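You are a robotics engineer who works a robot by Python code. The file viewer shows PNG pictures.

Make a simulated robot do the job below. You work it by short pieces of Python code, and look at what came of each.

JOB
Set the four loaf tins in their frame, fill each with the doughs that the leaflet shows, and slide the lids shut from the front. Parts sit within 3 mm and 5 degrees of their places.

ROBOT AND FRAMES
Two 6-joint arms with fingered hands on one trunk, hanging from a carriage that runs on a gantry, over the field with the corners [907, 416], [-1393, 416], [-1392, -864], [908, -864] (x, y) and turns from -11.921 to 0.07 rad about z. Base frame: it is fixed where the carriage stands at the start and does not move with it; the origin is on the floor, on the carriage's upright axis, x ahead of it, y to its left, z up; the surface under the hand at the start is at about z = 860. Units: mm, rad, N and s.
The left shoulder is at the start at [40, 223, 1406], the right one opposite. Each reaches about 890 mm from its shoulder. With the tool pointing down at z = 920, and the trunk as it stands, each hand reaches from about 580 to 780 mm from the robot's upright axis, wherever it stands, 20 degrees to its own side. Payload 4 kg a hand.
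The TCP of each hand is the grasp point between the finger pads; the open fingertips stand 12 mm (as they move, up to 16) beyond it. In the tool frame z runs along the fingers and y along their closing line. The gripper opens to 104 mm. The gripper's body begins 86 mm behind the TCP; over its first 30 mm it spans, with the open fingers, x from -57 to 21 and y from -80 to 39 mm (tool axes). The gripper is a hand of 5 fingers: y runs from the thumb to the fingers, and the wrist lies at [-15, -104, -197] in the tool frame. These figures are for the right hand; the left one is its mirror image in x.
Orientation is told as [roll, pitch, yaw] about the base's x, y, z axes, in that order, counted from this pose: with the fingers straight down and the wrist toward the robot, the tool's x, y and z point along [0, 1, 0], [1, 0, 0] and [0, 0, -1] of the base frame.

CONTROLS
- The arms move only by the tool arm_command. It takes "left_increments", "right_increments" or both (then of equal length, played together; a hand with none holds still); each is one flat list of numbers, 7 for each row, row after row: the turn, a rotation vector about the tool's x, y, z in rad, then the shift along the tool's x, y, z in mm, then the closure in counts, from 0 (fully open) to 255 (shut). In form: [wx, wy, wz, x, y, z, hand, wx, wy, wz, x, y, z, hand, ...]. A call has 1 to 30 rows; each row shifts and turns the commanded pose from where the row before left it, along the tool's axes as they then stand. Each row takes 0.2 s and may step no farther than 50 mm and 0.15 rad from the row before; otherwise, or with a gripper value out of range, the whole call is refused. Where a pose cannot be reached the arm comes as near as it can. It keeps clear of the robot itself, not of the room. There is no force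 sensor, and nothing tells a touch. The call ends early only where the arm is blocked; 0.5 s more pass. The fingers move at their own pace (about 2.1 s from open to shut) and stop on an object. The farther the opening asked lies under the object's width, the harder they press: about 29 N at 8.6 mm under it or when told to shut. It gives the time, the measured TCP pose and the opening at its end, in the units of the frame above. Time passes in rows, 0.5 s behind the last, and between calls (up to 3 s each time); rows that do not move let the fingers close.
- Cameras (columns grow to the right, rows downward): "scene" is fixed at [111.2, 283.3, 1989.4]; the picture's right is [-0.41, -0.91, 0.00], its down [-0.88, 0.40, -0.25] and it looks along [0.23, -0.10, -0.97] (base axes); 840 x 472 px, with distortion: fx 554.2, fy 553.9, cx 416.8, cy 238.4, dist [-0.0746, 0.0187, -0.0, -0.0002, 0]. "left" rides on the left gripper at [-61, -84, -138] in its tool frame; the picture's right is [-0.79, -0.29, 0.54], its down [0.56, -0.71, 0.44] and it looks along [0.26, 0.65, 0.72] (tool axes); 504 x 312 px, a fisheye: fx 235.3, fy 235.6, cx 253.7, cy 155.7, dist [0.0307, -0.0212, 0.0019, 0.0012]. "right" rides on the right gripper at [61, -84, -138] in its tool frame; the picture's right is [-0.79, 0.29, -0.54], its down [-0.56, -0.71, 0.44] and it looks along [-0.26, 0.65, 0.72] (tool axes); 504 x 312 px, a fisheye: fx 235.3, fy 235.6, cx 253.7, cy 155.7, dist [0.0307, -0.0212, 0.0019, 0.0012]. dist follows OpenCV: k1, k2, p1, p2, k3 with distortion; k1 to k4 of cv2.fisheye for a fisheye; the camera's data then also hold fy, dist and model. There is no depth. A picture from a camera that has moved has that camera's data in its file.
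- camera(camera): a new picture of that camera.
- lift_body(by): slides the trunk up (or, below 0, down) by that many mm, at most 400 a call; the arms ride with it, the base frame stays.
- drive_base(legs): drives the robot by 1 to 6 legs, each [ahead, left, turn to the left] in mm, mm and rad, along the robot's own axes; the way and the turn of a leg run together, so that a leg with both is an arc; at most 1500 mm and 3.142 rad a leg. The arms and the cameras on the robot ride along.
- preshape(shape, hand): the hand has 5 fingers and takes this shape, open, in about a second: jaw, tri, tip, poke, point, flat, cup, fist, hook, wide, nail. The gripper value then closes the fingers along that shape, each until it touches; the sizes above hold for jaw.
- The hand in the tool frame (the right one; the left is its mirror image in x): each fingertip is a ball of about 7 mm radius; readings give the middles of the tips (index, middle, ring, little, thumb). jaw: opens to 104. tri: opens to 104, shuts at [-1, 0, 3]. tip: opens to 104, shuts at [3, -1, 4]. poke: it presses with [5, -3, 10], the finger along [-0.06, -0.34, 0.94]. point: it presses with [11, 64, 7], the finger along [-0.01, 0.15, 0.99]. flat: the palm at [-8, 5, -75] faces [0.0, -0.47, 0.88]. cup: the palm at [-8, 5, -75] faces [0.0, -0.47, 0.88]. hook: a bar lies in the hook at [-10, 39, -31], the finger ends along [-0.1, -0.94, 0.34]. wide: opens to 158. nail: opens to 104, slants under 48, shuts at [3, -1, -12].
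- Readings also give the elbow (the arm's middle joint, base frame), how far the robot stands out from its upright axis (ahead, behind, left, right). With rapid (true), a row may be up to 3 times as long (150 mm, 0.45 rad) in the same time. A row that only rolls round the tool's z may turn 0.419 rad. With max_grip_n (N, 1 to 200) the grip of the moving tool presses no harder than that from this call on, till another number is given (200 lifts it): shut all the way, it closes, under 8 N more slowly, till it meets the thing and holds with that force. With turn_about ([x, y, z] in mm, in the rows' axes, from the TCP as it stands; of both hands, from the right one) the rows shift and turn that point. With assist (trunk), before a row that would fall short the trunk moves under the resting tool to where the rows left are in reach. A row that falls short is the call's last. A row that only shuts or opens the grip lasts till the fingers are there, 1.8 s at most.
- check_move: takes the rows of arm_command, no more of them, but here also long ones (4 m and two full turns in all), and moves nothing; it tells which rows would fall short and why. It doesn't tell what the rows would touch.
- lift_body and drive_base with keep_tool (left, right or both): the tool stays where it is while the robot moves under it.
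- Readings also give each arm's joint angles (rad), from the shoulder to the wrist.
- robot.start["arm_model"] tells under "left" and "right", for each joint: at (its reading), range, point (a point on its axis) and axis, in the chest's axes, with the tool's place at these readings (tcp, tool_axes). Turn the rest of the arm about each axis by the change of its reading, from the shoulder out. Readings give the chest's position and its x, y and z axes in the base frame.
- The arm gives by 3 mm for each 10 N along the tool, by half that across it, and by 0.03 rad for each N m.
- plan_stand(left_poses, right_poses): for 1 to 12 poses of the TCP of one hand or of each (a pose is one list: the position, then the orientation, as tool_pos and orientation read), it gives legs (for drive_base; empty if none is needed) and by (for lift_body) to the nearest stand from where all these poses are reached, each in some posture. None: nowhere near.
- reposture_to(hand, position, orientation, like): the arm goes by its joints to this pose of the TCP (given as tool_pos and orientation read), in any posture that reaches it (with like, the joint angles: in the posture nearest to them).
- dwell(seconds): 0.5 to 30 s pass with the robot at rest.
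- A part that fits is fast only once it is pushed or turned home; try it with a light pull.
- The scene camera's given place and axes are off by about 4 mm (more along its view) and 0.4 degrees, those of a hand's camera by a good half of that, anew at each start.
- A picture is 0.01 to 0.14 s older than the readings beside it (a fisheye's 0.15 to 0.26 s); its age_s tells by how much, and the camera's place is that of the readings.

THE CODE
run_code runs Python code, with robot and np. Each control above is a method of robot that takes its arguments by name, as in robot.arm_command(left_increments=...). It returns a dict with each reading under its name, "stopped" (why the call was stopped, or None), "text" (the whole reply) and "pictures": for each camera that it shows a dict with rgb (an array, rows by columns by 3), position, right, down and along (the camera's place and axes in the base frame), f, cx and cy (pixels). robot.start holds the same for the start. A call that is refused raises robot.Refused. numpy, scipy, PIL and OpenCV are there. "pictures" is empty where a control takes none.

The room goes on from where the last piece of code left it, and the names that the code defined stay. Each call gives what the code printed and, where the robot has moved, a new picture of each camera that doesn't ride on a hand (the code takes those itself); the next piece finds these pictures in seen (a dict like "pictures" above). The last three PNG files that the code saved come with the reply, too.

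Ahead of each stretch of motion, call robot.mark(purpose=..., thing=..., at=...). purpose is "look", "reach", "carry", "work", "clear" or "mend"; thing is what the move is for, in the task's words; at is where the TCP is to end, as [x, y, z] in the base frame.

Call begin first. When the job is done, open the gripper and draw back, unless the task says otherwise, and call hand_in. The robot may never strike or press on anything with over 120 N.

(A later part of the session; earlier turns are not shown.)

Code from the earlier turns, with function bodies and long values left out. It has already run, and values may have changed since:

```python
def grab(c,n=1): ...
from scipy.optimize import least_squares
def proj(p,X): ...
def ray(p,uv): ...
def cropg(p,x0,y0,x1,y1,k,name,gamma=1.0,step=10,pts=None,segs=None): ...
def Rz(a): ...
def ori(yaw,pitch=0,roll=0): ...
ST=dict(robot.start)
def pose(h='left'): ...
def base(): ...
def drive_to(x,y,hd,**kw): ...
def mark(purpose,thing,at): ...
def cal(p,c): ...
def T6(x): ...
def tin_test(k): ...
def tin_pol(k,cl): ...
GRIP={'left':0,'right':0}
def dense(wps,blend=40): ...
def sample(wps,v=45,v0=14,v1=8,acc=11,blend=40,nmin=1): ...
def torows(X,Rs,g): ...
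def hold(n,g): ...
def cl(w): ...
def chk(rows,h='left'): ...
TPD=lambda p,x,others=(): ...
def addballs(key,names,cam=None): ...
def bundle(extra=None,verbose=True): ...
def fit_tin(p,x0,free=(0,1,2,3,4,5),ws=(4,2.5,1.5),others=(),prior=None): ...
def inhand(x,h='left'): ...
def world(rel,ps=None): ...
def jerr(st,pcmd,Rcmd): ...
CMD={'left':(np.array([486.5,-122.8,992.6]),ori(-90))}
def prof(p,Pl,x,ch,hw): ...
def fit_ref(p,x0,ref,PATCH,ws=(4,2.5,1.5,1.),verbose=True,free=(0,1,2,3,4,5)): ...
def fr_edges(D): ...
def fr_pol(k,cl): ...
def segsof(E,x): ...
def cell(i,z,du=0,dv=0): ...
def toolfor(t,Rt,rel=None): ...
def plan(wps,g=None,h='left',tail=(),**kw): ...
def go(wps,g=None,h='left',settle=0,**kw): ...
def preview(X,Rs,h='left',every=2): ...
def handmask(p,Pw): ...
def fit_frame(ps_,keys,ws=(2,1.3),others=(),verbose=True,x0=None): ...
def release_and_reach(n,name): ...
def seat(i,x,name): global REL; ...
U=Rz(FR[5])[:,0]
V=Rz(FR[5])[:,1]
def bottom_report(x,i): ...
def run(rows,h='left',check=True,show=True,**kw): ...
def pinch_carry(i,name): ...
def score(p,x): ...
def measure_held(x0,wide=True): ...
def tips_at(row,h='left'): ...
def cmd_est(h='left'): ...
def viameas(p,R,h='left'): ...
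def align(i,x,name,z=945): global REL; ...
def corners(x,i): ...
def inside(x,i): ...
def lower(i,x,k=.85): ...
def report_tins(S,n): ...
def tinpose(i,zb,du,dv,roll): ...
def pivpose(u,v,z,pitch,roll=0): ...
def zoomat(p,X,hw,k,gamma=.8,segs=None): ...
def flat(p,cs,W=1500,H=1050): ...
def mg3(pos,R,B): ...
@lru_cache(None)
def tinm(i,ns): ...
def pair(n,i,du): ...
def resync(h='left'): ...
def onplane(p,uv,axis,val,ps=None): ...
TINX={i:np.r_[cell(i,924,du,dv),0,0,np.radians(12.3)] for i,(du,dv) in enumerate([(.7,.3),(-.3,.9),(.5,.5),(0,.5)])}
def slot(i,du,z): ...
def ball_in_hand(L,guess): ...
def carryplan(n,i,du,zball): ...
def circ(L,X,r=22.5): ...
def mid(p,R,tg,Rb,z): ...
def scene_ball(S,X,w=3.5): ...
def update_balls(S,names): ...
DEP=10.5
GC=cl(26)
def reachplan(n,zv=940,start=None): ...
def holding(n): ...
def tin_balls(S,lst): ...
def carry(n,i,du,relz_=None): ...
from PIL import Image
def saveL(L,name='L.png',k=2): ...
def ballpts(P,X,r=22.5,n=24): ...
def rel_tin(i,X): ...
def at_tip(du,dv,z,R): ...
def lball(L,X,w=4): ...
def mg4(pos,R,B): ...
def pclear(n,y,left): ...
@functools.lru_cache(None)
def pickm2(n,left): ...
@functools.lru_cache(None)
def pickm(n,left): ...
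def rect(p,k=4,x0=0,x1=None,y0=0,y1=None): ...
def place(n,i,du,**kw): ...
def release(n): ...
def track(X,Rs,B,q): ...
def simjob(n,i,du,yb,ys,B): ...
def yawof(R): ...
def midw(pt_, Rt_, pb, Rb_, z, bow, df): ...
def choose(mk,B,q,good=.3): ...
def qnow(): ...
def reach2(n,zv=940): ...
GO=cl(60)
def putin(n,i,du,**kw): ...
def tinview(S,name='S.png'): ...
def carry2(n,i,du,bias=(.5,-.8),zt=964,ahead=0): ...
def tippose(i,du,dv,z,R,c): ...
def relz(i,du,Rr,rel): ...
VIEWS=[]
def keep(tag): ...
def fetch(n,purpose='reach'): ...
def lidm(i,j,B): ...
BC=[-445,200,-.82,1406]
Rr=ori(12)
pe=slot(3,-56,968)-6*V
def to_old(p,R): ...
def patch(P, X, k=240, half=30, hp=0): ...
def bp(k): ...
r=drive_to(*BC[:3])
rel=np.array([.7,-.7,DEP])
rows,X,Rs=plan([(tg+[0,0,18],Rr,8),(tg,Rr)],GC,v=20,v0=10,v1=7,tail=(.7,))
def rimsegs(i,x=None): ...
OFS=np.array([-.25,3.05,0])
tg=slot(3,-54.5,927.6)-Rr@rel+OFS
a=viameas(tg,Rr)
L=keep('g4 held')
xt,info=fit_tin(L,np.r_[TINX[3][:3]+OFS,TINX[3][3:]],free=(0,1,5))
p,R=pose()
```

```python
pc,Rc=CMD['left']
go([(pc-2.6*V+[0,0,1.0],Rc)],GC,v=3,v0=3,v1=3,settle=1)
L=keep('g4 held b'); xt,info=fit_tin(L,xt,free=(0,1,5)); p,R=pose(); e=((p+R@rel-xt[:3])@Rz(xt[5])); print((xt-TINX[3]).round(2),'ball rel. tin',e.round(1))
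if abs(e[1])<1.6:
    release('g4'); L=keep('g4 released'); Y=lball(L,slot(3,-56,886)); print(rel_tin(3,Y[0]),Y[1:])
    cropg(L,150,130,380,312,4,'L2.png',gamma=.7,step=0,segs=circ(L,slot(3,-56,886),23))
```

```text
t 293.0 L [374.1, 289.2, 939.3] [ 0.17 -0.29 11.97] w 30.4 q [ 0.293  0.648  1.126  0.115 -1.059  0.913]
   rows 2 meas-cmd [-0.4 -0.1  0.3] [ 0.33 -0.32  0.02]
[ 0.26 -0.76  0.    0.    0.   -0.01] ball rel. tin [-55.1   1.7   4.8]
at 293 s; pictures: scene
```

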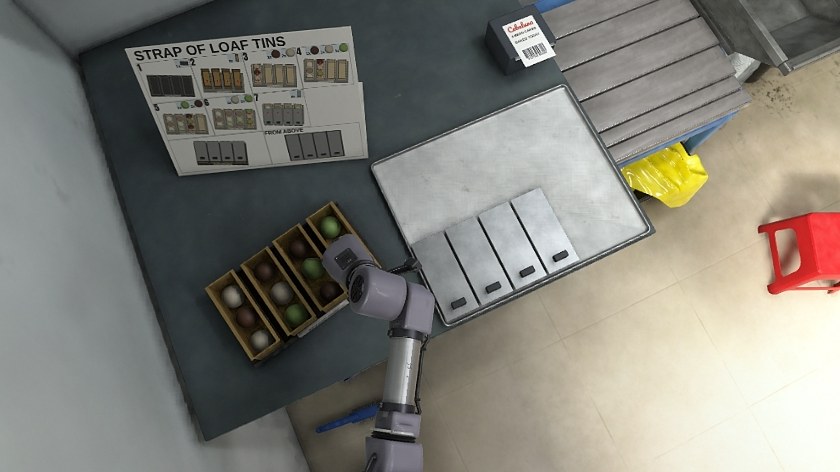

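```python
for tag,P in VIEWS[-4:]:
    for x0 in (TINX[3].copy(),np.r_[TINX[3][:3]+OFS,TINX[3][3:]]):
        xt,info=fit_tin(P,x0,free=(0,1,5)); print(tag,P['position'].round(1),(xt-TINX[3]).round(3)[[0,1,5]],info)
cropg(VIEWS[-1][1],150,100,360,312,5,'L.png',gamma=.8,step=0,segs=rimsegs(3)+rimsegs(2))
```

```text
over tin3 with g4 [ 306.8  201.9 1103.7] [-0.23   3.057 -0.004] {'rimoL': (5, 0.13), 'rimiL': (2, 0.13), 'rimuR': (53, 0.17), 'botR': (43, -0.64), 'rimoB': (11, -0.0), 'rimiB': (2, 1.09), 'verBR': (11, 0.38), 'rimoF': (22, 0.09), 'verFL': (15, -0.23)}
over tin3 with g4 [ 306.8  201.9 1103.7] [-0.252  3.047 -0.004] {'rimoL': (5, 0.18), 'rimiL': (2, 0.12), 'rimuR': (53, 0.16), 'botR': (43, -0.63), 'rimoB': (11, -0.03), 'rimiB': (2, 1.07), 'verBR': (11, 0.45), 'rimoF': (22, 0.03), 'verFL': (15, -0.27)}
over tin3 with g4 b [ 306.8  201.9 1103.7] [-0.247  3.075 -0.004] {'rimoL': (5, -0.13), 'rimiL': (2, 0.17), 'rimuR': (52, 0.16), 'botR': (42, -0.55), 'rimoB': (12, -0.06), 'rimiB': (2, 1.14), 'verBR': (11, 0.25), 'rimoF': (22, 0.06), 'verFL': (16, -0.2)}
over tin3 with g4 b [ 306.8  201.9 1103.7] [-0.257  3.055 -0.004] {'rimoL': (5, -0.15), 'rimiL': (2, 0.1), 'rimuR': (52, 0.18), 'botR': (40, -0.53), 'rimoB': (12, 0.03), 'rimiB': (2, 1.08), 'verBR': (11, 0.3), 'rimoF': (22, 0.05), 'verFL': (16, -0.21)}
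g4 held [ 307.3  215.7 1073.1] [ 0.426  1.148 -0.005] {'rimuR': (54, 0.09), 'botR': (35, -0.86), 'rimoB': (13, 1.3), 'verBR': (8, 0.39), 'rimoF': (22, 0.03), 'verFL': (14, -1.1)}
g4 held [ 307.3  215.7 1073.1] [ 0.456  1.115 -0.005] {'rimuR': (54, 0.13), 'botR': (34, -0.87), 'rimoB': (14, 1.31), 'verBR': (8, 0.49), 'rimoF': (22, 0.03), 'verFL': (14, -1.06)}
g4 held b [ 306.5  211.5 1074.9] [ 0.252 -0.76  -0.005] {'rimuR': (53, 0.14), 'botR': (37, -1.02), 'rimoB': (17, -0.0), 'rimiB': (12, 0.91), 'verBR': (8, 0.02), 'rimoF': (20, 0.03), 'verFL': (15, -0.43)}
g4 held b [ 306.5  211.5 1074.9] [-0.832  3.853 -0.003] {'rimuR': (16, -0.02), 'botR': (55, -0.06), 'rimoB': (16, -0.03), 'rimiB': (11, 0.92), 'verBR': (2, -1.2), 'rimoF': (20, -0.05)}
at 293 s; pictures: L.png
```

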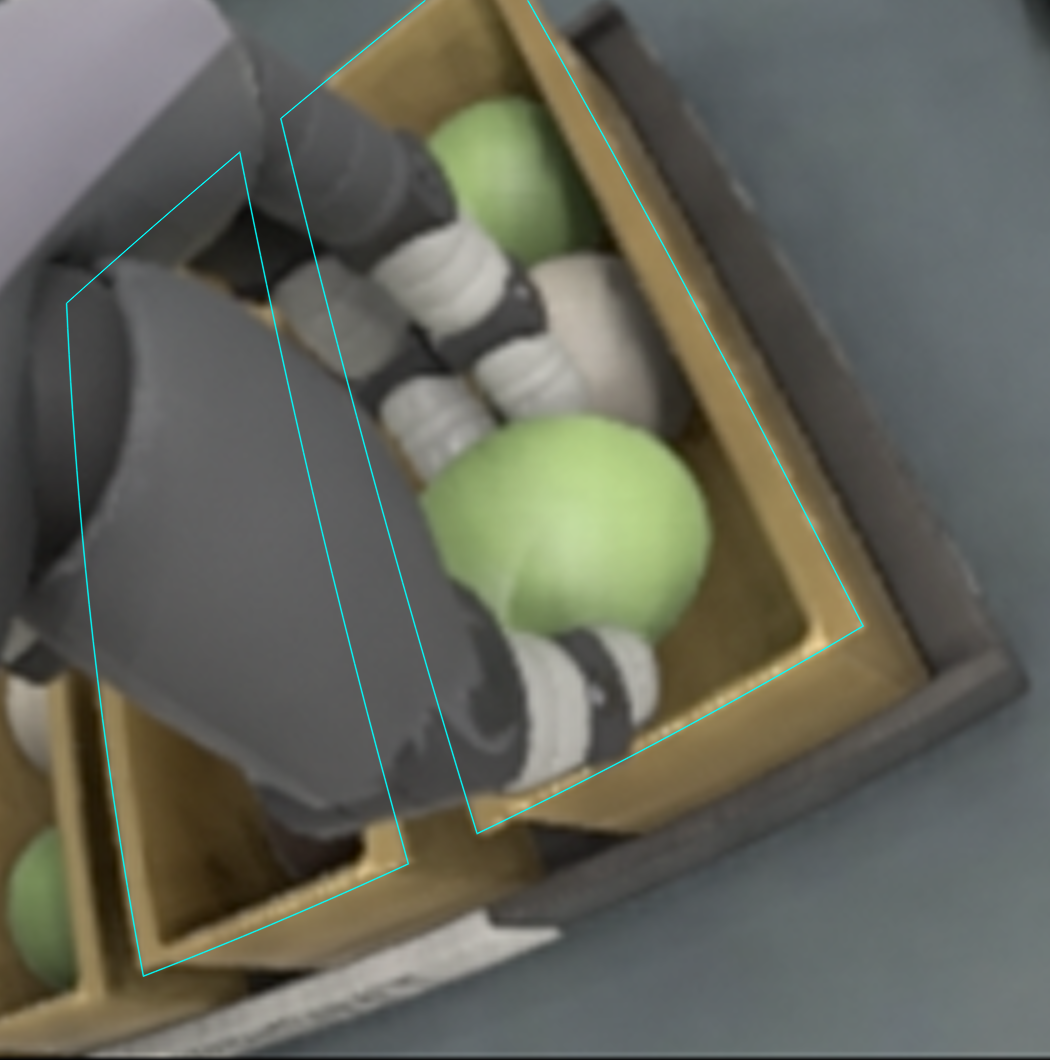

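```python
p,R=pose(); print(rel_tin(3,p+R@rel))
release('g4'); L=keep('g4 released'); Y=lball(L,slot(3,-56,886)); print(rel_tin(3,Y[0]),Y[1:])
cropg(L,150,130,380,312,4,'L2.png',gamma=.7,step=0,segs=circ(L,slot(3,-56,886),23))
```

```text
[-55.    1.2]
t 294.6 L [374.3, 289.4, 939.5] [ 0.17 -0.29 11.97] w 53.4 q [ 0.293  0.648  1.126  0.115 -1.059  0.913]
   rows 2 meas-cmd [-0.2  0.1  0.5] [ 0.33 -0.32  0.02]
[-52.5   0.2] (np.float64(20.57658673018674), np.float64(0.19343389653080206))
at 295 s; pictures: scene, L2.png
```

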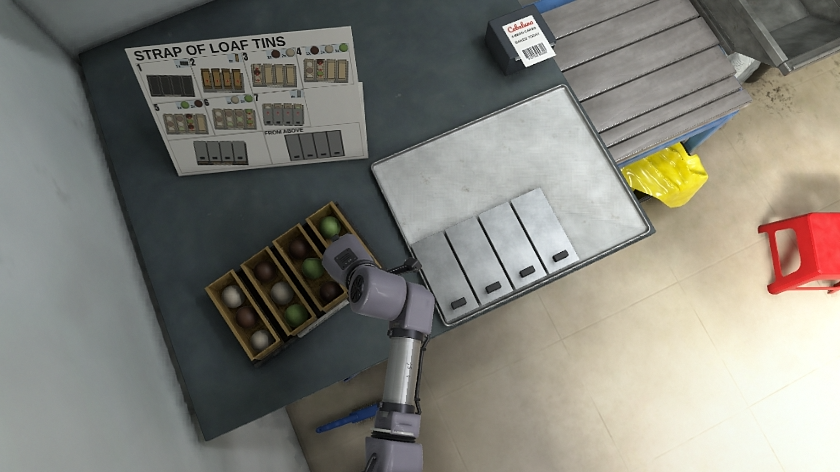

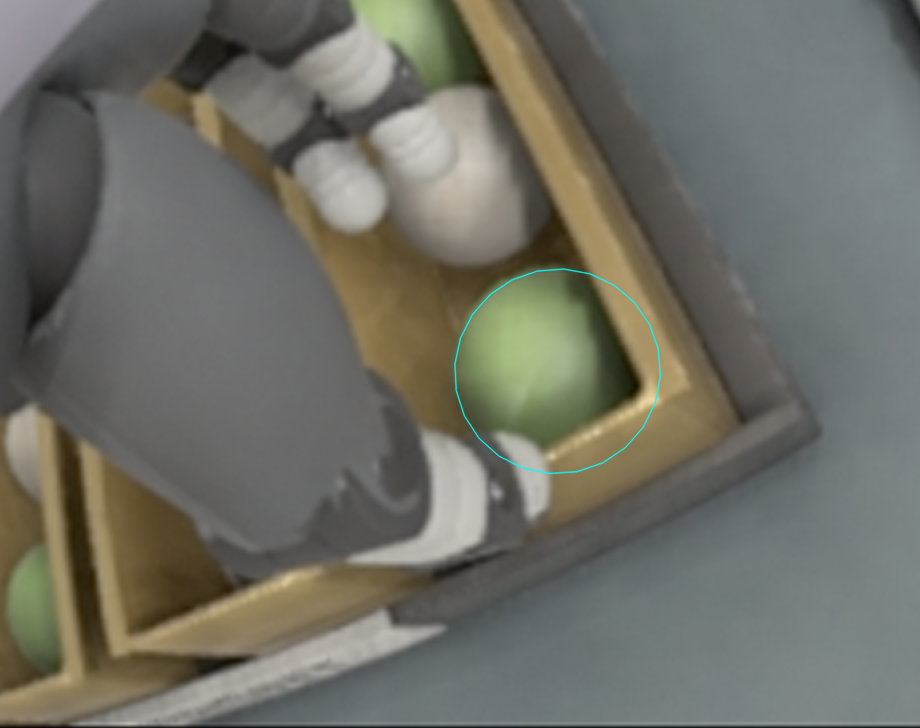

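```python
TINX[2]=TINX[2].copy(); TINX[2][:3]+=1.0*U+.4*V
Rr=ori(12); pa=slot(2,1,945)
mark('mend','green dough',slot(2,1,905))
pc,Rc=CMD['left']; go([(pc+[0,0,8]+6*U+6*V,Rc,8),(pa,Rr)],cl(47),v=36,v0=12,v1=8,settle=1)
L=keep('over g2'); print(ST['left_fingertips'])
for k,z in [((2,0),893),((2,-56),886),((2,56),886),((3,0),886),((3,-56),886),((3,56),886)]:
    X=bp(k); X[2]=z; uv=proj(L,X)
    if uv[1]<300: Y=lball(L,X,w=3); print(k,rel_tin(k[0],Y[0]),np.round(Y[1:],2))
cropg(L,170,100,400,312,4,'L.png',gamma=.7,step=0,segs=circ(L,bp((2,0))+[0,0,7],23)+rimsegs(2))
Image.fromarray(np.hstack([patch(L,bp((2,0))+[0,0,7],k=400,hp=1),patch(L,bp((3,0)),k=400,hp=1),patch(L,bp((3,56)),k=400,hp=1)])).save('L2.png')
```

```text
t 296.2 L [412.1, 379.2, 945.2] [ 0.17 -0.29 11.97] w 47.1 q [ 0.33   0.787  0.909  0.314 -0.895  0.754]
   rows 7 meas-cmd [-0.3 -0.2  0.2] [ 0.23 -0.24 -0.02]
[[-8.4, 31.4, 4.3], [10.3, 31.4, 4.2], [25.8, -7.1, -55.5], [41.7, -9.8, -60.6], [-0.1, -31.7, 3.7]]
(2, 0) [ 4.7 -1.3] [22.76  0.25]
(2, -56) [-58.    0.6] [23.83  0.31]
(2, 56) [58.7  0.2] [23.5   0.36]
(3, 0) [5.6 2.9] [23.01  0.15]
(3, -56) [-58.8  -2.1] [24.8   0.34]
(3, 56) [59.4  2.1] [22.06  0.31]
at 296 s; pictures: scene, L.png, L2.png
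```

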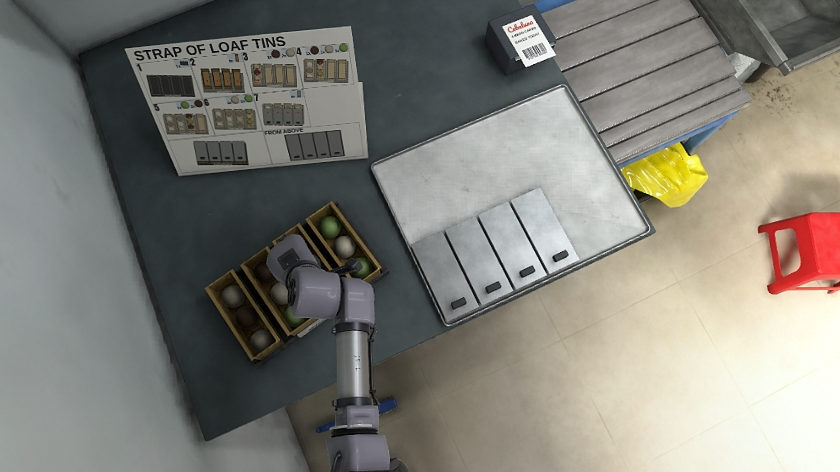

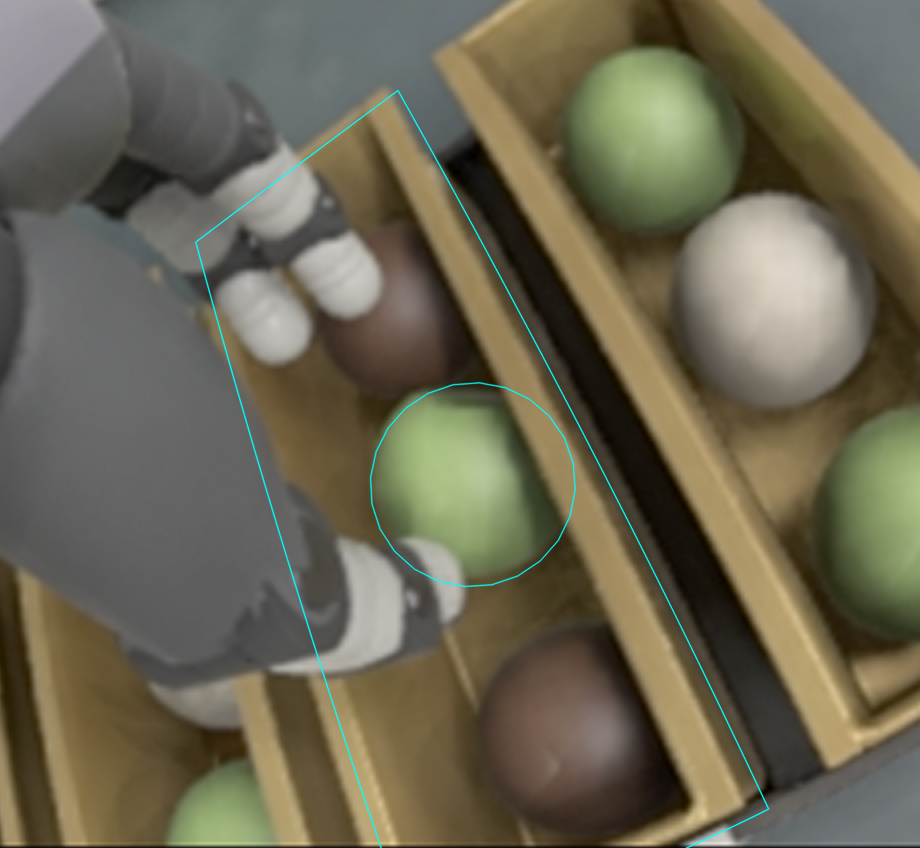

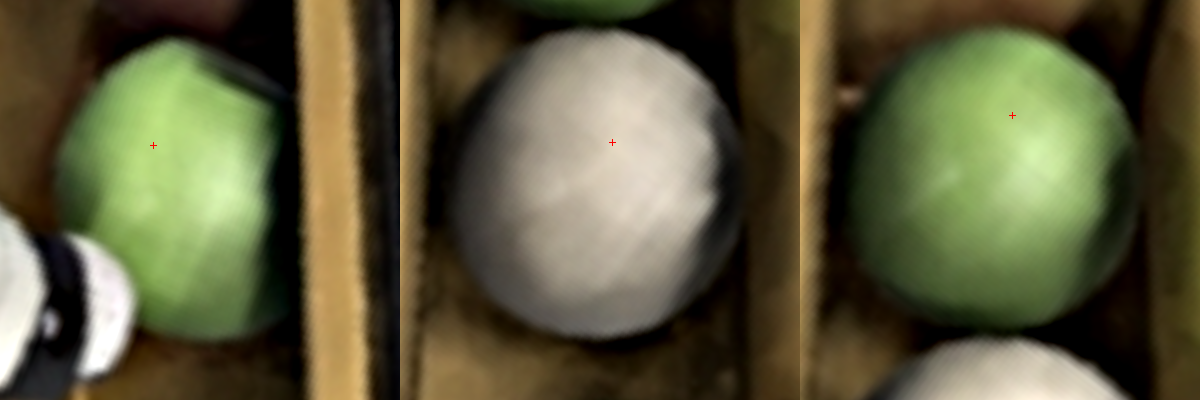

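```python
tg=slot(2,.5,905)-.8*V; a=viameas(tg,Rr)
go([a],cl(45),v=18,v0=10,v1=5,tail=(.7,))
print(rel_tin(2,pose()[0]),pose()[0][2])
run(hold(1,GC),check=False,max_grip_n=8); print(ST['left_fingertips'])
L=keep('g2 gripped'); cropg(L,170,100,400,312,4,'L.png',gamma=.7,step=0,segs=rimsegs(2))
```

```text
t 297.7 L [412.9, 378.3, 905.9] [-0.23  0.23 11.92] w 43.9 q [ 0.421  0.723  0.702  0.269 -0.761  0.698]
   rows 5 meas-cmd [ 0.5 -0.4  1.1] [-0.04 -0.07 -0.11]
[ 1.2 -1.2] 905.9
t 299.0 L [413.3, 378.2, 904.8] [-0.23  0.34 11.92] w 32.6 q [ 0.424  0.721  0.695  0.271 -0.759  0.693]
   rows 1 meas-cmd [ 0.9 -0.5  0. ] [-0.07  0.04 -0.11]
[[-7.1, 21.9, 3.5], [9.8, 23.4, 4.0], [25.6, -7.2, -60.5], [41.9, -10.6, -64.8], [-0.4, -23.0, 3.3]]
at 299 s; pictures: scene, L.png
```

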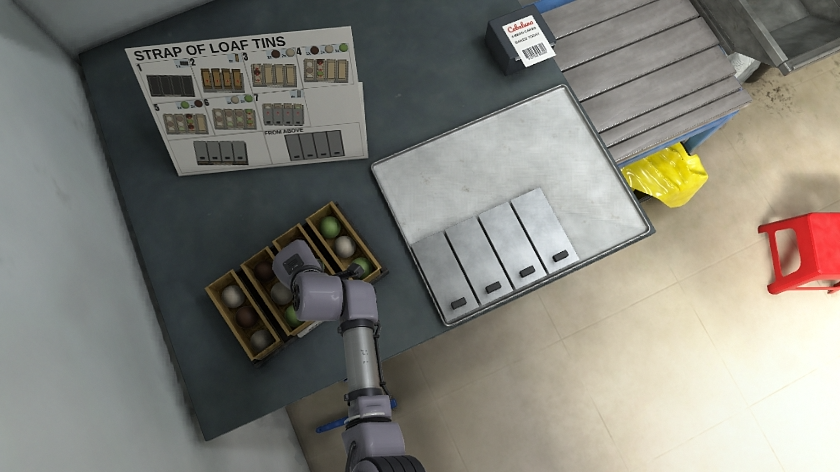

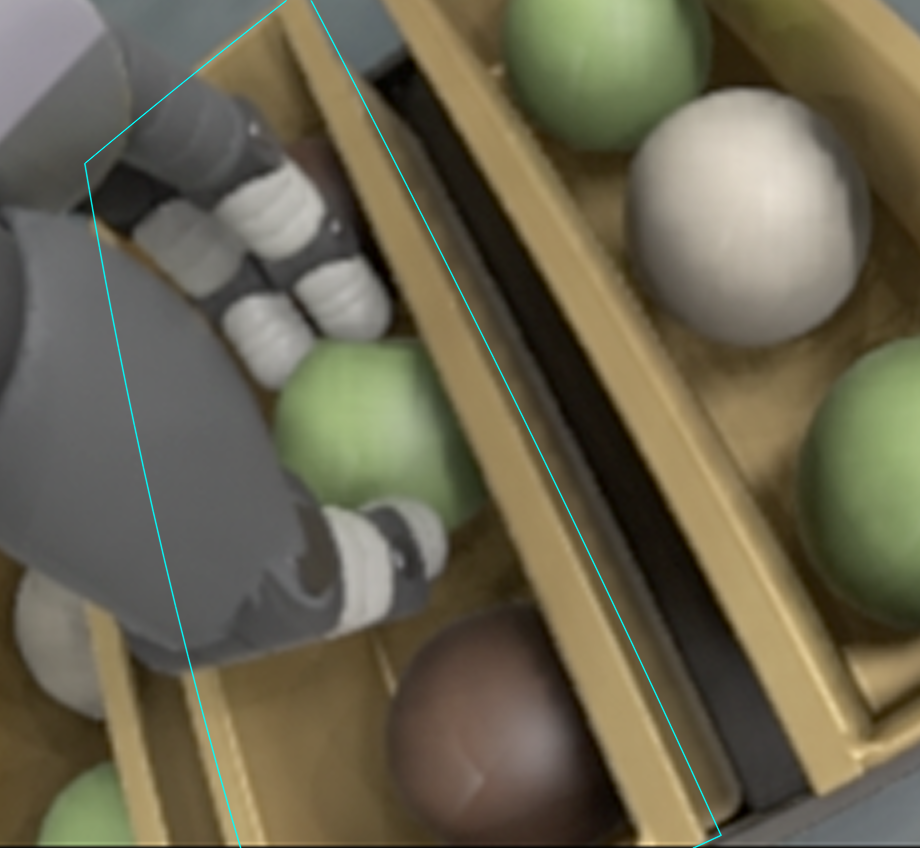

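```python
pc,Rc=CMD['left']
for spot in [(232,330),(240,290)]:
  for yw in (-35,-20,-5,12):
    R=ori(yw); ps=np.array([*spot,895.3]); nn=Rz(np.radians(yw-36))[:,0]
    w=[(pc,Rc),(np.r_[pc[:2],962],Rc,14),(np.r_[ps[:2]+[30,8],962],R,25),(ps+[0,0,25],R,15),(ps,R,0),(ps+[0,0,19]+20*nn,R,0),(ps+[0,0,19]+80*nn,R)]
    X,Rs=sample(w,v=30); o,Q=track(X,Rs,base(),qnow()); print(spot,yw,o.min(0).round(2),np.abs(np.diff(Q,axis=0)).max().round(2),Q[-6].round(2))
```

```text
(232, 330) -35 [9.   1.87 0.4  0.24 0.98] 0.19 [-0.58  1.13  1.7   0.61 -0.47  0.68]
(232, 330) -20 [9.   1.87 0.4  0.47 1.16] 0.17 [-0.51  1.    1.72  0.36 -0.67  0.98]
(232, 330) -5 [9.   1.82 0.4  0.62 1.34] 0.19 [-0.43  0.9   1.73  0.22 -0.89  1.18]
(232, 330) 12 [9.   1.75 0.4  0.62 1.34] 0.18 [-0.32  0.78  1.72  0.11 -1.14  1.34]
(240, 290) -35 [9.   1.79 0.4  0.51 1.34] 0.16 [-0.36  0.97  1.69  0.64 -0.68  0.48]
(240, 290) -20 [9.   1.69 0.4  0.62 1.34] 0.16 [-0.32  0.85  1.7   0.37 -0.82  0.79]
(240, 290) -5 [9.   1.61 0.4  0.62 1.34] 0.17 [-0.26  0.76  1.7   0.19 -1.01  1.02]
(240, 290) 12 [9.   1.55 0.4  0.62 1.34] 0.17 [-0.16  0.65  1.67  0.04 -1.22  1.22]
at 299 s; pictures: none, as the robot has not moved
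```

```python
R=ori(-28); ps=np.array([234,322,895.2])
mark('mend','green dough',ps)
rows,X,Rs=plan([(np.r_[pc[:2],964],Rc,14),(np.r_[ps[:2]+[22,7],962],R,25),(ps+[0,0,25],R,15),(ps,R)],GC,v=46,v0=10,v1=6,tail=(.7,)); print(X.round(0))
run(rows+hold(1,GC))
L=keep('g2 on table held'); saveL(L,'L0.png')
assert 22<ST['left_gripper_width']<36
run(hold(1,cl(52))+hold(1,cl(52)),check=False)
L=keep('g2 on table'); S=cal(grab('scene',6),'scene'); p,R=pose()
Y=lball(L,np.r_[p[:2],882.5],w=4); print(Y)
cropg(L,190,120,340,280,6,'L.png',gamma=.8,step=0,segs=circ(L,Y[0]))
tinview(S)
```

```text
[[412. 379. 905.]
 [412. 379. 914.]
 [412. 379. 933.]
 [409. 378. 961.]
 [385. 370. 964.]
 [356. 361. 963.]
 [328. 352. 963.]
 [300. 343. 963.]
 [272. 334. 962.]
 [246. 326. 944.]
 [236. 323. 920.]
 [234. 322. 903.]
 [234. 322. 897.]
 [234. 322. 895.]]
t 302.0 L [233.6, 322.6, 894.4] [ -0.11   0.29 -27.73] w 28.4 q [-0.438  0.927  1.637  0.494 -0.606  0.663]
   rows 14 meas-cmd [-0.4  0.6 -0.8] [0.03 0.31 0.27]
t 303.7 L [233.6, 322.8, 894.4] [ -0.11   0.29 -27.73] w 52.1 q [-0.438  0.929  1.637  0.494 -0.606  0.665]
   rows 2 meas-cmd [-0.4  0.8 -0.8] [0.03 0.31 0.27]
(array([233.854, 320.73 , 882.5  ]), np.float64(22.501080536414367), np.float64(0.16990180029647872))
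at 304 s; pictures: scene, L0.png, L.png, S.png
```

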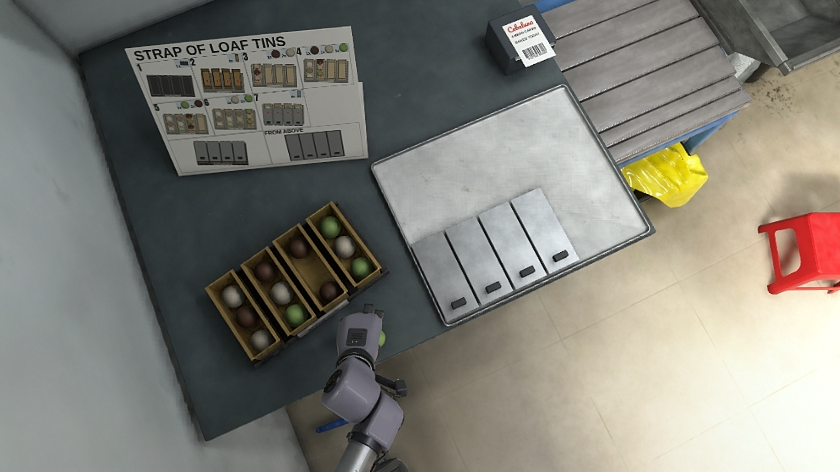

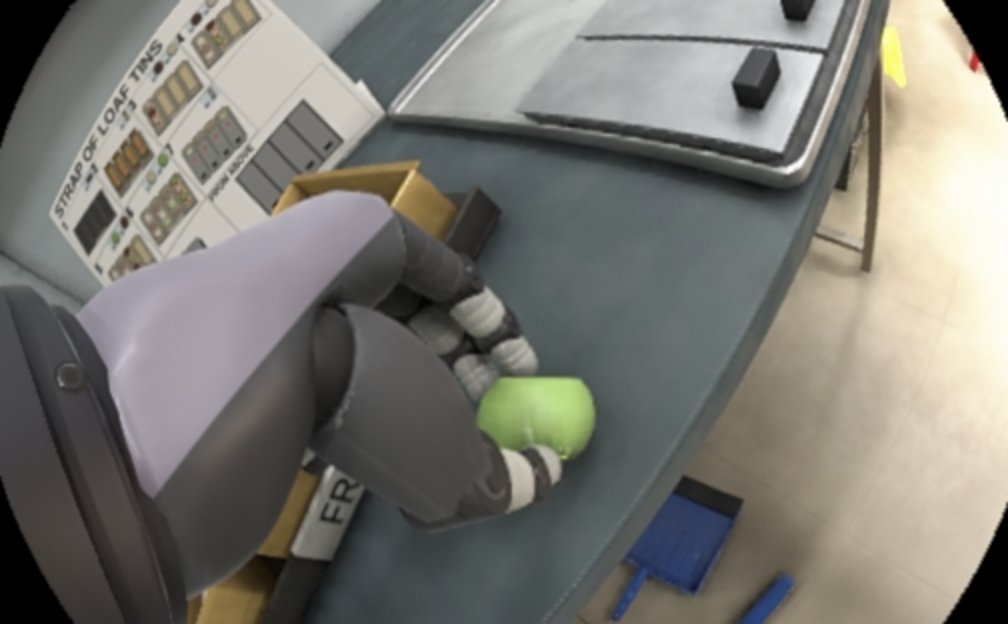

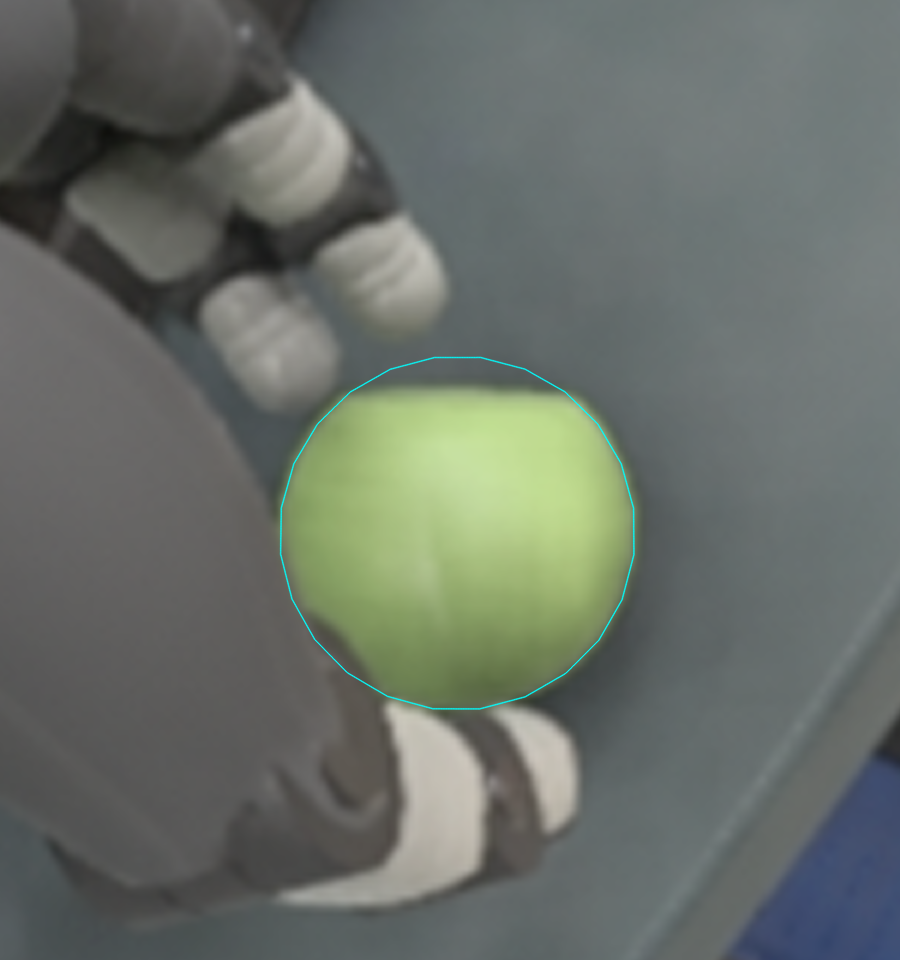

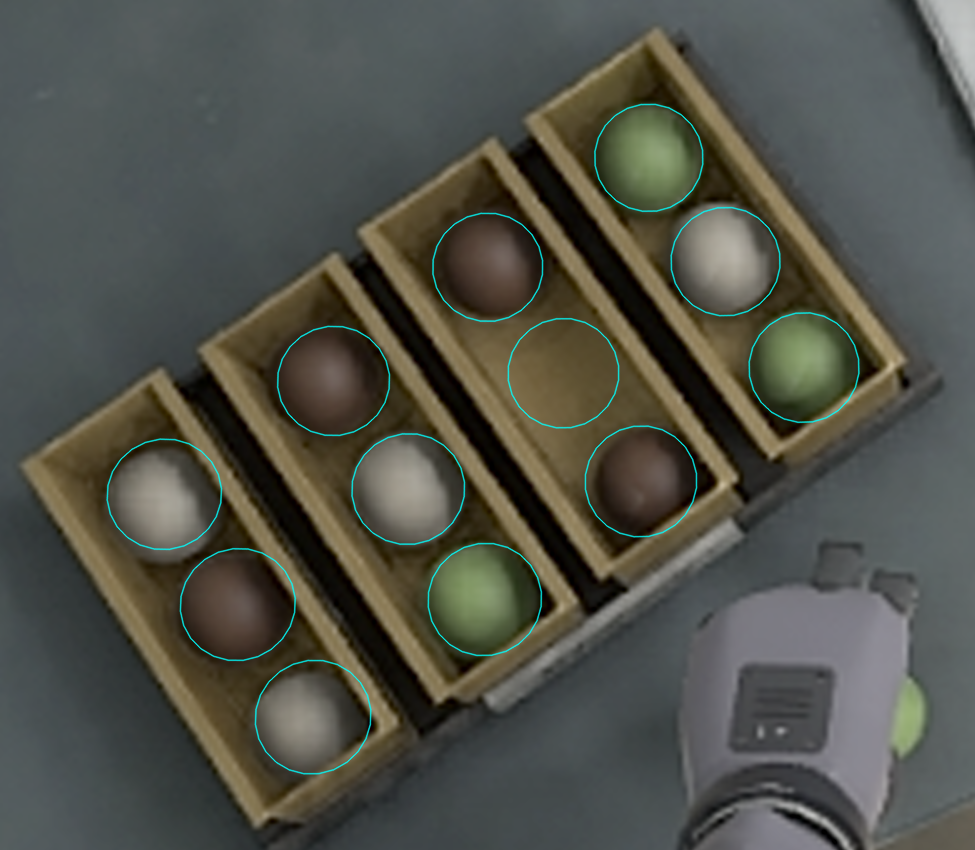

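```python
r1=ray(L,(190+350/6,120+391/6)); r2=ray(L,(190+575/6,120+397/6)); nn=np.cross(r1,r2); nn/=np.linalg.norm(nn); C=Y[0].copy()
if nn@(L['position']-C)<0: nn=-nn
print(nn,nn@(L['position']-C),np.degrees(np.arctan2(nn[1],nn[0])))
nh=np.r_[nn[:2],0]; nh/=np.linalg.norm(nh)
th_=np.array(ST['left_fingertips'][4]); p,R=pose(); print(th_,(p+R@th_-C).round(1))
def thumb_at(X): return viameas(X-R@th_,R)
# thumb path: ball travels s, thumb goes from 16 behind the top to 13 ahead of it
pts=[C+(s+d)*nh+[0,0,np.sqrt(28.6**2-d*d)] for s,d in zip(np.linspace(0,31,7),np.linspace(-17,14,7))]
start=C-24*nh+[0,0,25.5]
w1=[thumb_at(p+R@th_+[0,0,12])+(6,),thumb_at(start)+(4,)]+[thumb_at(x)+(3,) for x in pts[:-1]]+[thumb_at(pts[-1])]
rows,X,Rs=plan(w1,v=11,v0=8,v1=5,acc=4); print(len(rows),chk(rows)); print(np.array([x+R@th_-C for x in X]).round(0).tolist()); print(X[-1]+R@[0,50,0])
```

```text
[ 0.431 -0.843  0.322] 17.580760201465203 -62.95263423454167
[ -0.4 -33.8   4.1] [-30.4  17.4   8. ]
11 (True, 'every row is in reach')
[[-30.0, 17.0, 9.0], [-30.0, 17.0, 14.0], [-26.0, 17.0, 22.0], [-16.0, 19.0, 25.0], [-8.0, 16.0, 24.0], [-3.0, 7.0, 26.0], [1.0, -3.0, 28.0], [6.0, -12.0, 29.0], [11.0, -21.0, 29.0], [16.0, -30.0, 28.0], [19.0, -37.0, 27.0], [21.0, -41.0, 26.0]]
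[329.099 241.21  911.919]
at 304 s; pictures: scene
```

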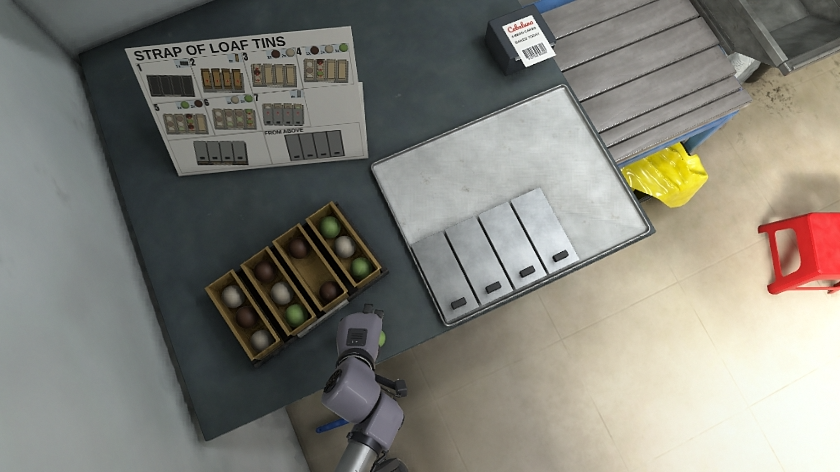

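```python
def cz(s): 
    if s<=27.5: return 0
    u_=max(0,14.1-(s-27.5)); return np.sqrt(22.5**2-u_**2)*0+ (np.sqrt(22.5**2-(s-27.5)**2)-22.5)
pts=[C+(s+d)*nh+[0,0,cz(s)+np.sqrt(28.6**2-d*d)] for s,d in zip(np.linspace(0,37,9),np.linspace(-19,18,9))]
start=C-26*nh+[0,0,23]
w1=[thumb_at(p+R@th_+[0,0,11])+(5,),thumb_at(start)+(4,)]+[thumb_at(x)+(3,) for x in pts[:-1]]+[thumb_at(pts[-1])]
rows,X,Rs=plan(w1,v=10,v0=8,v1=5,acc=4); print(np.array([[(x+R@th_-C)@nh,(x+R@th_-C)[2]] for x in X]).round(0).tolist())
mark('mend','green dough',X[-1]); run(rows+hold(2,rows[-1][6]))
L=keep('g2 rolled'); S=cal(grab('scene',6),'scene'); saveL(L)
cropg(S,330,290,430,380,8,'S.png',step=0)
```

```text
[[-28.0, 9.0], [-28.0, 14.0], [-28.0, 21.0], [-26.0, 23.0], [-20.0, 23.0], [-11.0, 25.0], [-2.0, 27.0], [8.0, 29.0], [17.0, 29.0], [26.0, 29.0], [36.0, 28.0], [45.0, 26.0], [52.0, 23.0], [56.0, 21.0]]
t 306.8 L [288.4, 255.8, 906.2] [ -0.11   0.29 -27.73] w 51.9 q [-0.047  0.742  1.468  0.536 -0.834  0.358]
   rows 15 meas-cmd [-1.   0.2 -1.2] [0.03 0.31 0.27]
at 307 s; pictures: scene, L.png, S.png
```

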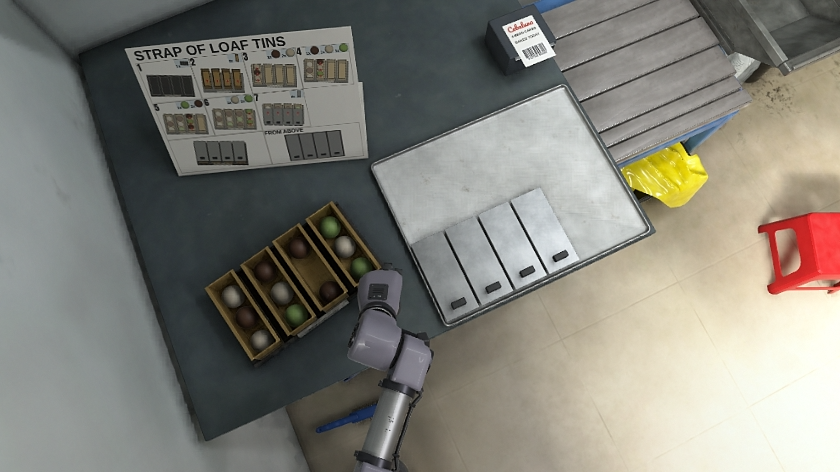

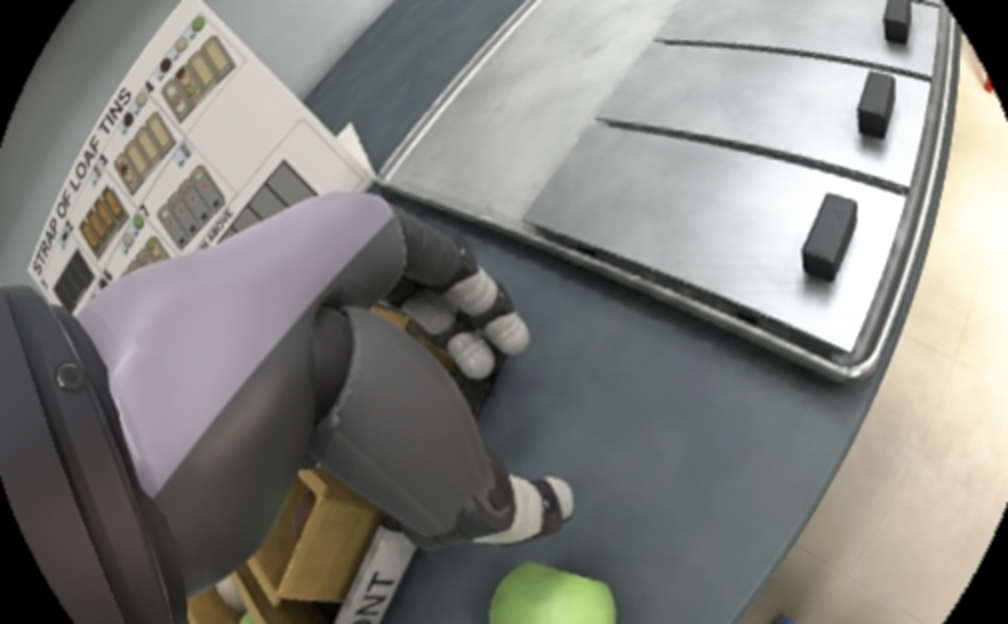

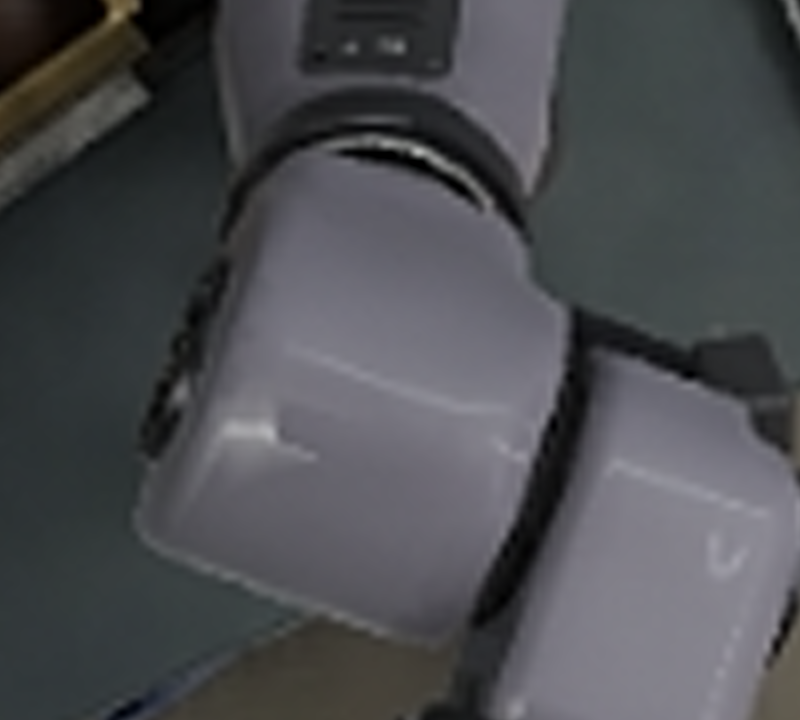

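```python
cropg(L,220,230,340,312,8,'L.png',gamma=.9,step=10)
pts_=[(245,306),(307.5,305),(250,293),(306,295)]
def f(x):
    X=np.r_[x,882.5]; a=X-L['position']; d=np.linalg.norm(a); return [np.arccos(ray(L,q)@a/d)-np.arcsin(22.5/d) for q in pts_]
C2=np.r_[least_squares(f,C[:2]+10*nh[:2]).x,882.5]; print(C2,(C2-C)@nh, f(C2[:2]))
r1=ray(L,(264,281)); r2=ray(L,(303,292)); n2=np.cross(r1,r2); n2/=np.linalg.norm(n2); print(n2,n2@(L['position']-C2))
cropg(L,220,230,340,312,8,'L.png',gamma=.9,step=10,segs=circ(L,C2))
print(ST['left_fingertips'])
```

```text
[238.612 309.972 882.5  ] 11.74473993632635 [np.float64(0.0020365750548041184), np.float64(-0.0014933027507397362), np.float64(-0.0016657975205801867), np.float64(0.002144081103334347)]
[-0.426  0.892  0.152] -16.14001454332545
[[-7.3, 32.9, 3.6], [10.5, 32.6, 4.1], [25.0, -6.5, -55.7], [41.7, -10.0, -62.2], [-0.4, -33.8, 4.1]]
at 307 s; pictures: L.png
```

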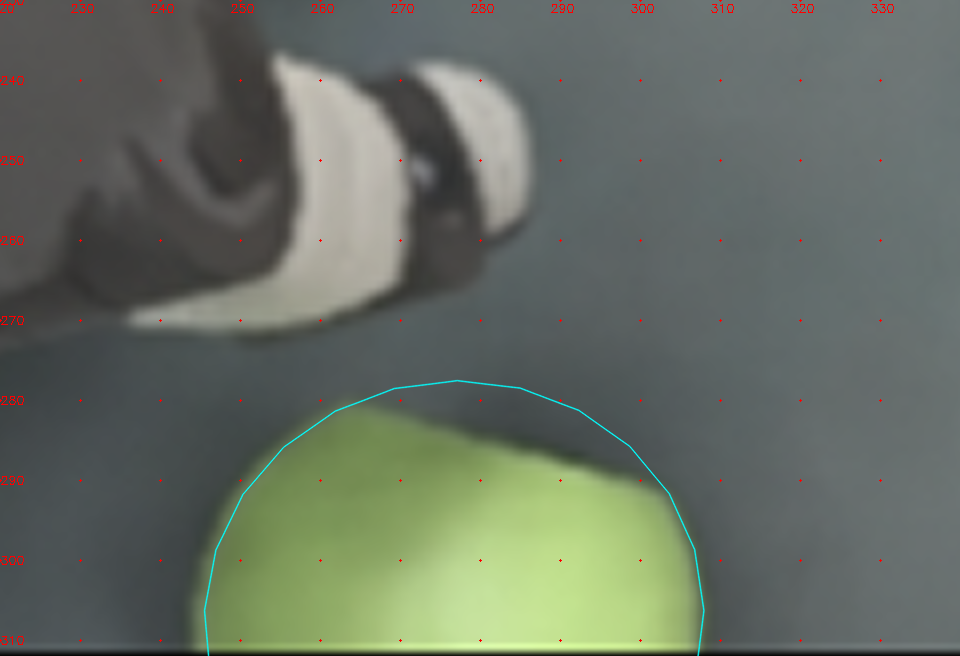

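```python
C=C2; nh=np.array([.43,-.90,0]); nh/=np.linalg.norm(nh); p,R=pose()
cz=lambda s: 0 if s<=16 else np.sqrt(22.5**2-(s-16)**2)-22.5
pts=[C+(s+d)*nh+[0,0,cz(s)+np.sqrt(25.6**2-d*d)] for s,d in zip(np.linspace(0,28,7),np.linspace(-15,14,7))]
wb=[thumb_at(p+R@th_+[0,0,14]-6*nh)+(8,),thumb_at(C-22*nh+[0,0,35])+(6,),thumb_at(C-23*nh+[0,0,22])]
X1,Rs1=sample([CMD['left']]+wb,v=26,v0=12,v1=6,acc=8)
X2,Rs2=sample([wb[-1]]+[thumb_at(x)+(3,) for x in pts[:-1]]+[thumb_at(pts[-1])],v=9,v0=6,v1=4,acc=4)
print(np.array([[(x+R@th_-C)@nh,(x+R@th_-C)[2]] for x in np.r_[X1,X2]]).round(0).tolist())
g=GRIP['left']; rows=torows(X1,Rs1,g)+torows(X2,Rs2,g)
mark('mend','green dough',X2[-1]); run(rows+hold(2,g))
L=keep('g2 rolled 2'); saveL(L); p,R=pose(); print(((p+R@th_-C)@nh,(p+R@th_-C)[2]),ST['left_fingertips'][4])
cropg(L,200,190,340,312,7,'L2.png',gamma=.9,step=10,segs=circ(L,C+30*nh+[0,0,-5]))
```

```text
[[44.0, 21.0], [41.0, 29.0], [27.0, 35.0], [6.0, 36.0], [-14.0, 36.0], [-22.0, 29.0], [-22.0, 23.0], [-22.0, 23.0], [-18.0, 22.0], [-10.0, 23.0], [-1.0, 25.0], [7.0, 26.0], [16.0, 27.0], [24.0, 26.0], [33.0, 24.0], [39.0, 21.0], [43.0, 19.0]]
t 310.3 L [287.4, 256.5, 906.9] [ -0.11   0.29 -27.73] w 51.6 q [-0.051  0.742  1.468  0.536 -0.831  0.36 ]
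   rows 17 meas-cmd [-0.4  0.   1.4] [0.03 0.31 0.27]
(np.float64(42.42012962699578), np.float64(20.469858735088906)) [0.0, -33.0, 3.2]
at 310 s; pictures: scene, L.png, L2.png
```

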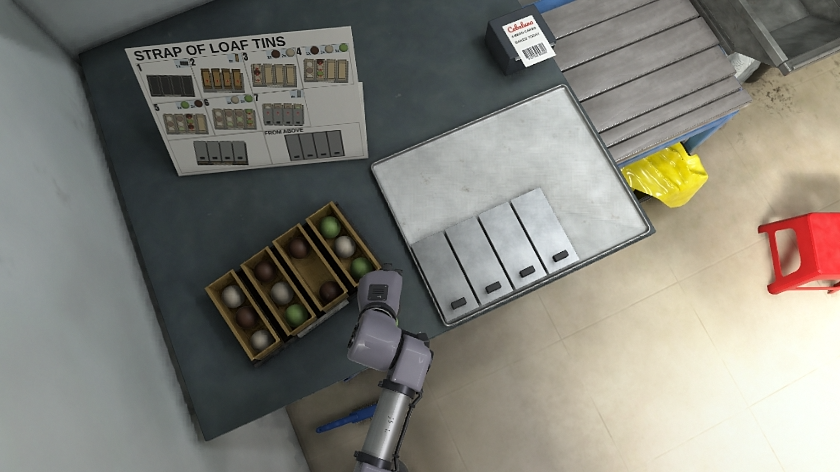

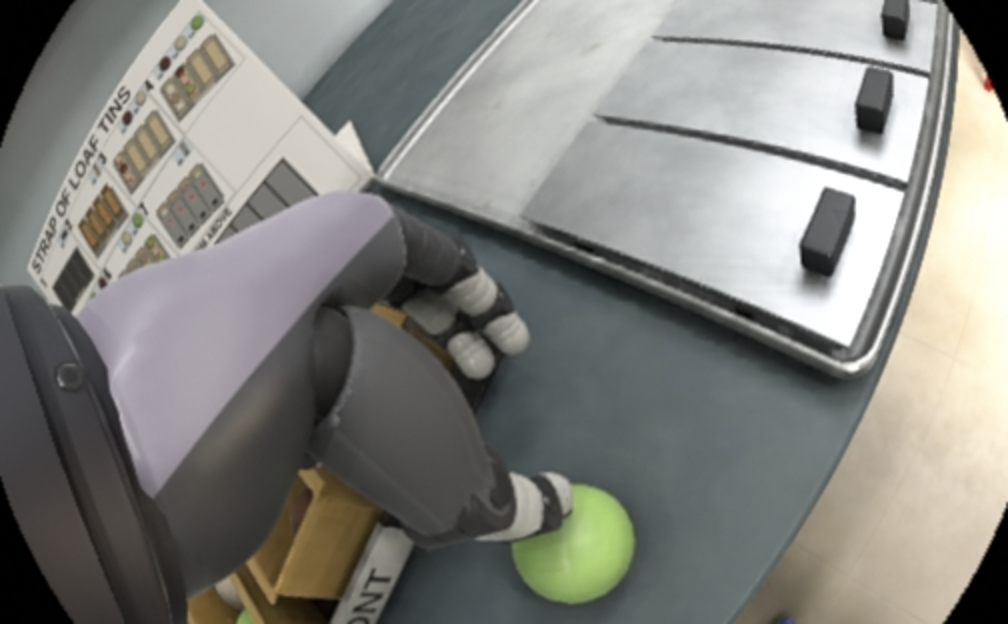

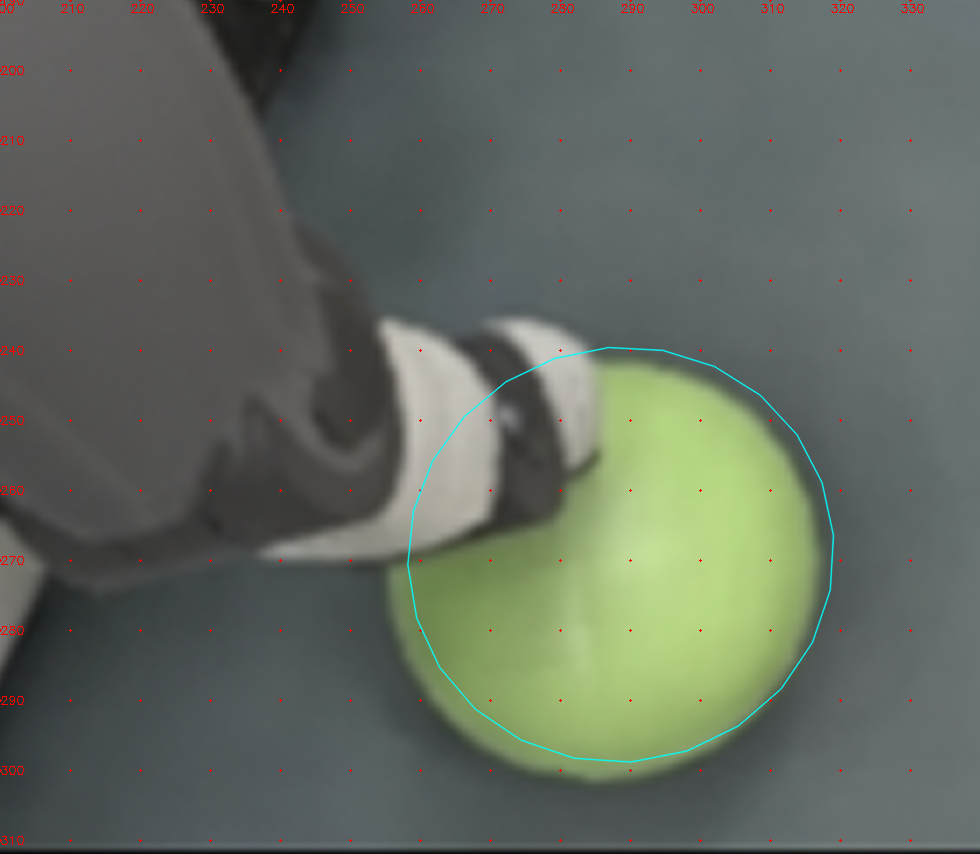

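```python
Y=lball(L,C+29*nh+[0,0,-5],w=4); print(Y); C3=Y[0]
Rb=ori(-10); tg=np.r_[C3[:2]+.7*nh[:2],886.8]; pc,Rc=CMD['left']
a=viameas(tg,Rb)
rows,X,Rs=plan([(pc+[0,0,12],Rc,6),(a[0]+[0,0,26],a[1],10),a],GO,v=26,v0=12,v1=6,tail=(.7,)); print((X-C3).round(0).tolist())
mark('mend','green dough',tg); run(rows+hold(1,GO))
L=keep('g2 regrip'); Y=lball(L,C3,w=4); print(Y,pose()[0])
Y2=lball(L,np.r_[C3[:2],876],w=4); print(Y2)
cropg(L,190,120,340,280,6,'L.png',gamma=.8,step=0,segs=circ(L,Y[0]))
```

```text
(array([252.188, 285.484, 877.5  ]), np.float64(22.687524441313474), np.float64(0.1400090728537418))
[[36.0, -29.0, 28.0], [35.0, -28.0, 39.0], [28.0, -23.0, 39.0], [19.0, -16.0, 37.0], [11.0, -9.0, 36.0], [3.0, -2.0, 33.0], [1.0, -1.0, 16.0], [1.0, -1.0, 10.0], [1.0, -1.0, 8.0]]
t 312.4 L [252.6, 285.3, 884.5] [ -0.17  -0.34 -10.49] w 58.4 q [-0.195  0.691  1.55   0.211 -0.864  0.848]
   rows 9 meas-cmd [-0.3  0.5 -0.9] [-0.29 -0.01 -0.22]
(array([251.928, 285.075, 877.5  ]), np.float64(22.696105976199934), np.float64(0.11595709097210014)) [252.6 285.3 884.5]
(array([252.873, 285.519, 876.   ]), np.float64(22.924195995016422), np.float64(0.09507908495192148))
at 312 s; pictures: scene, L.png
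```

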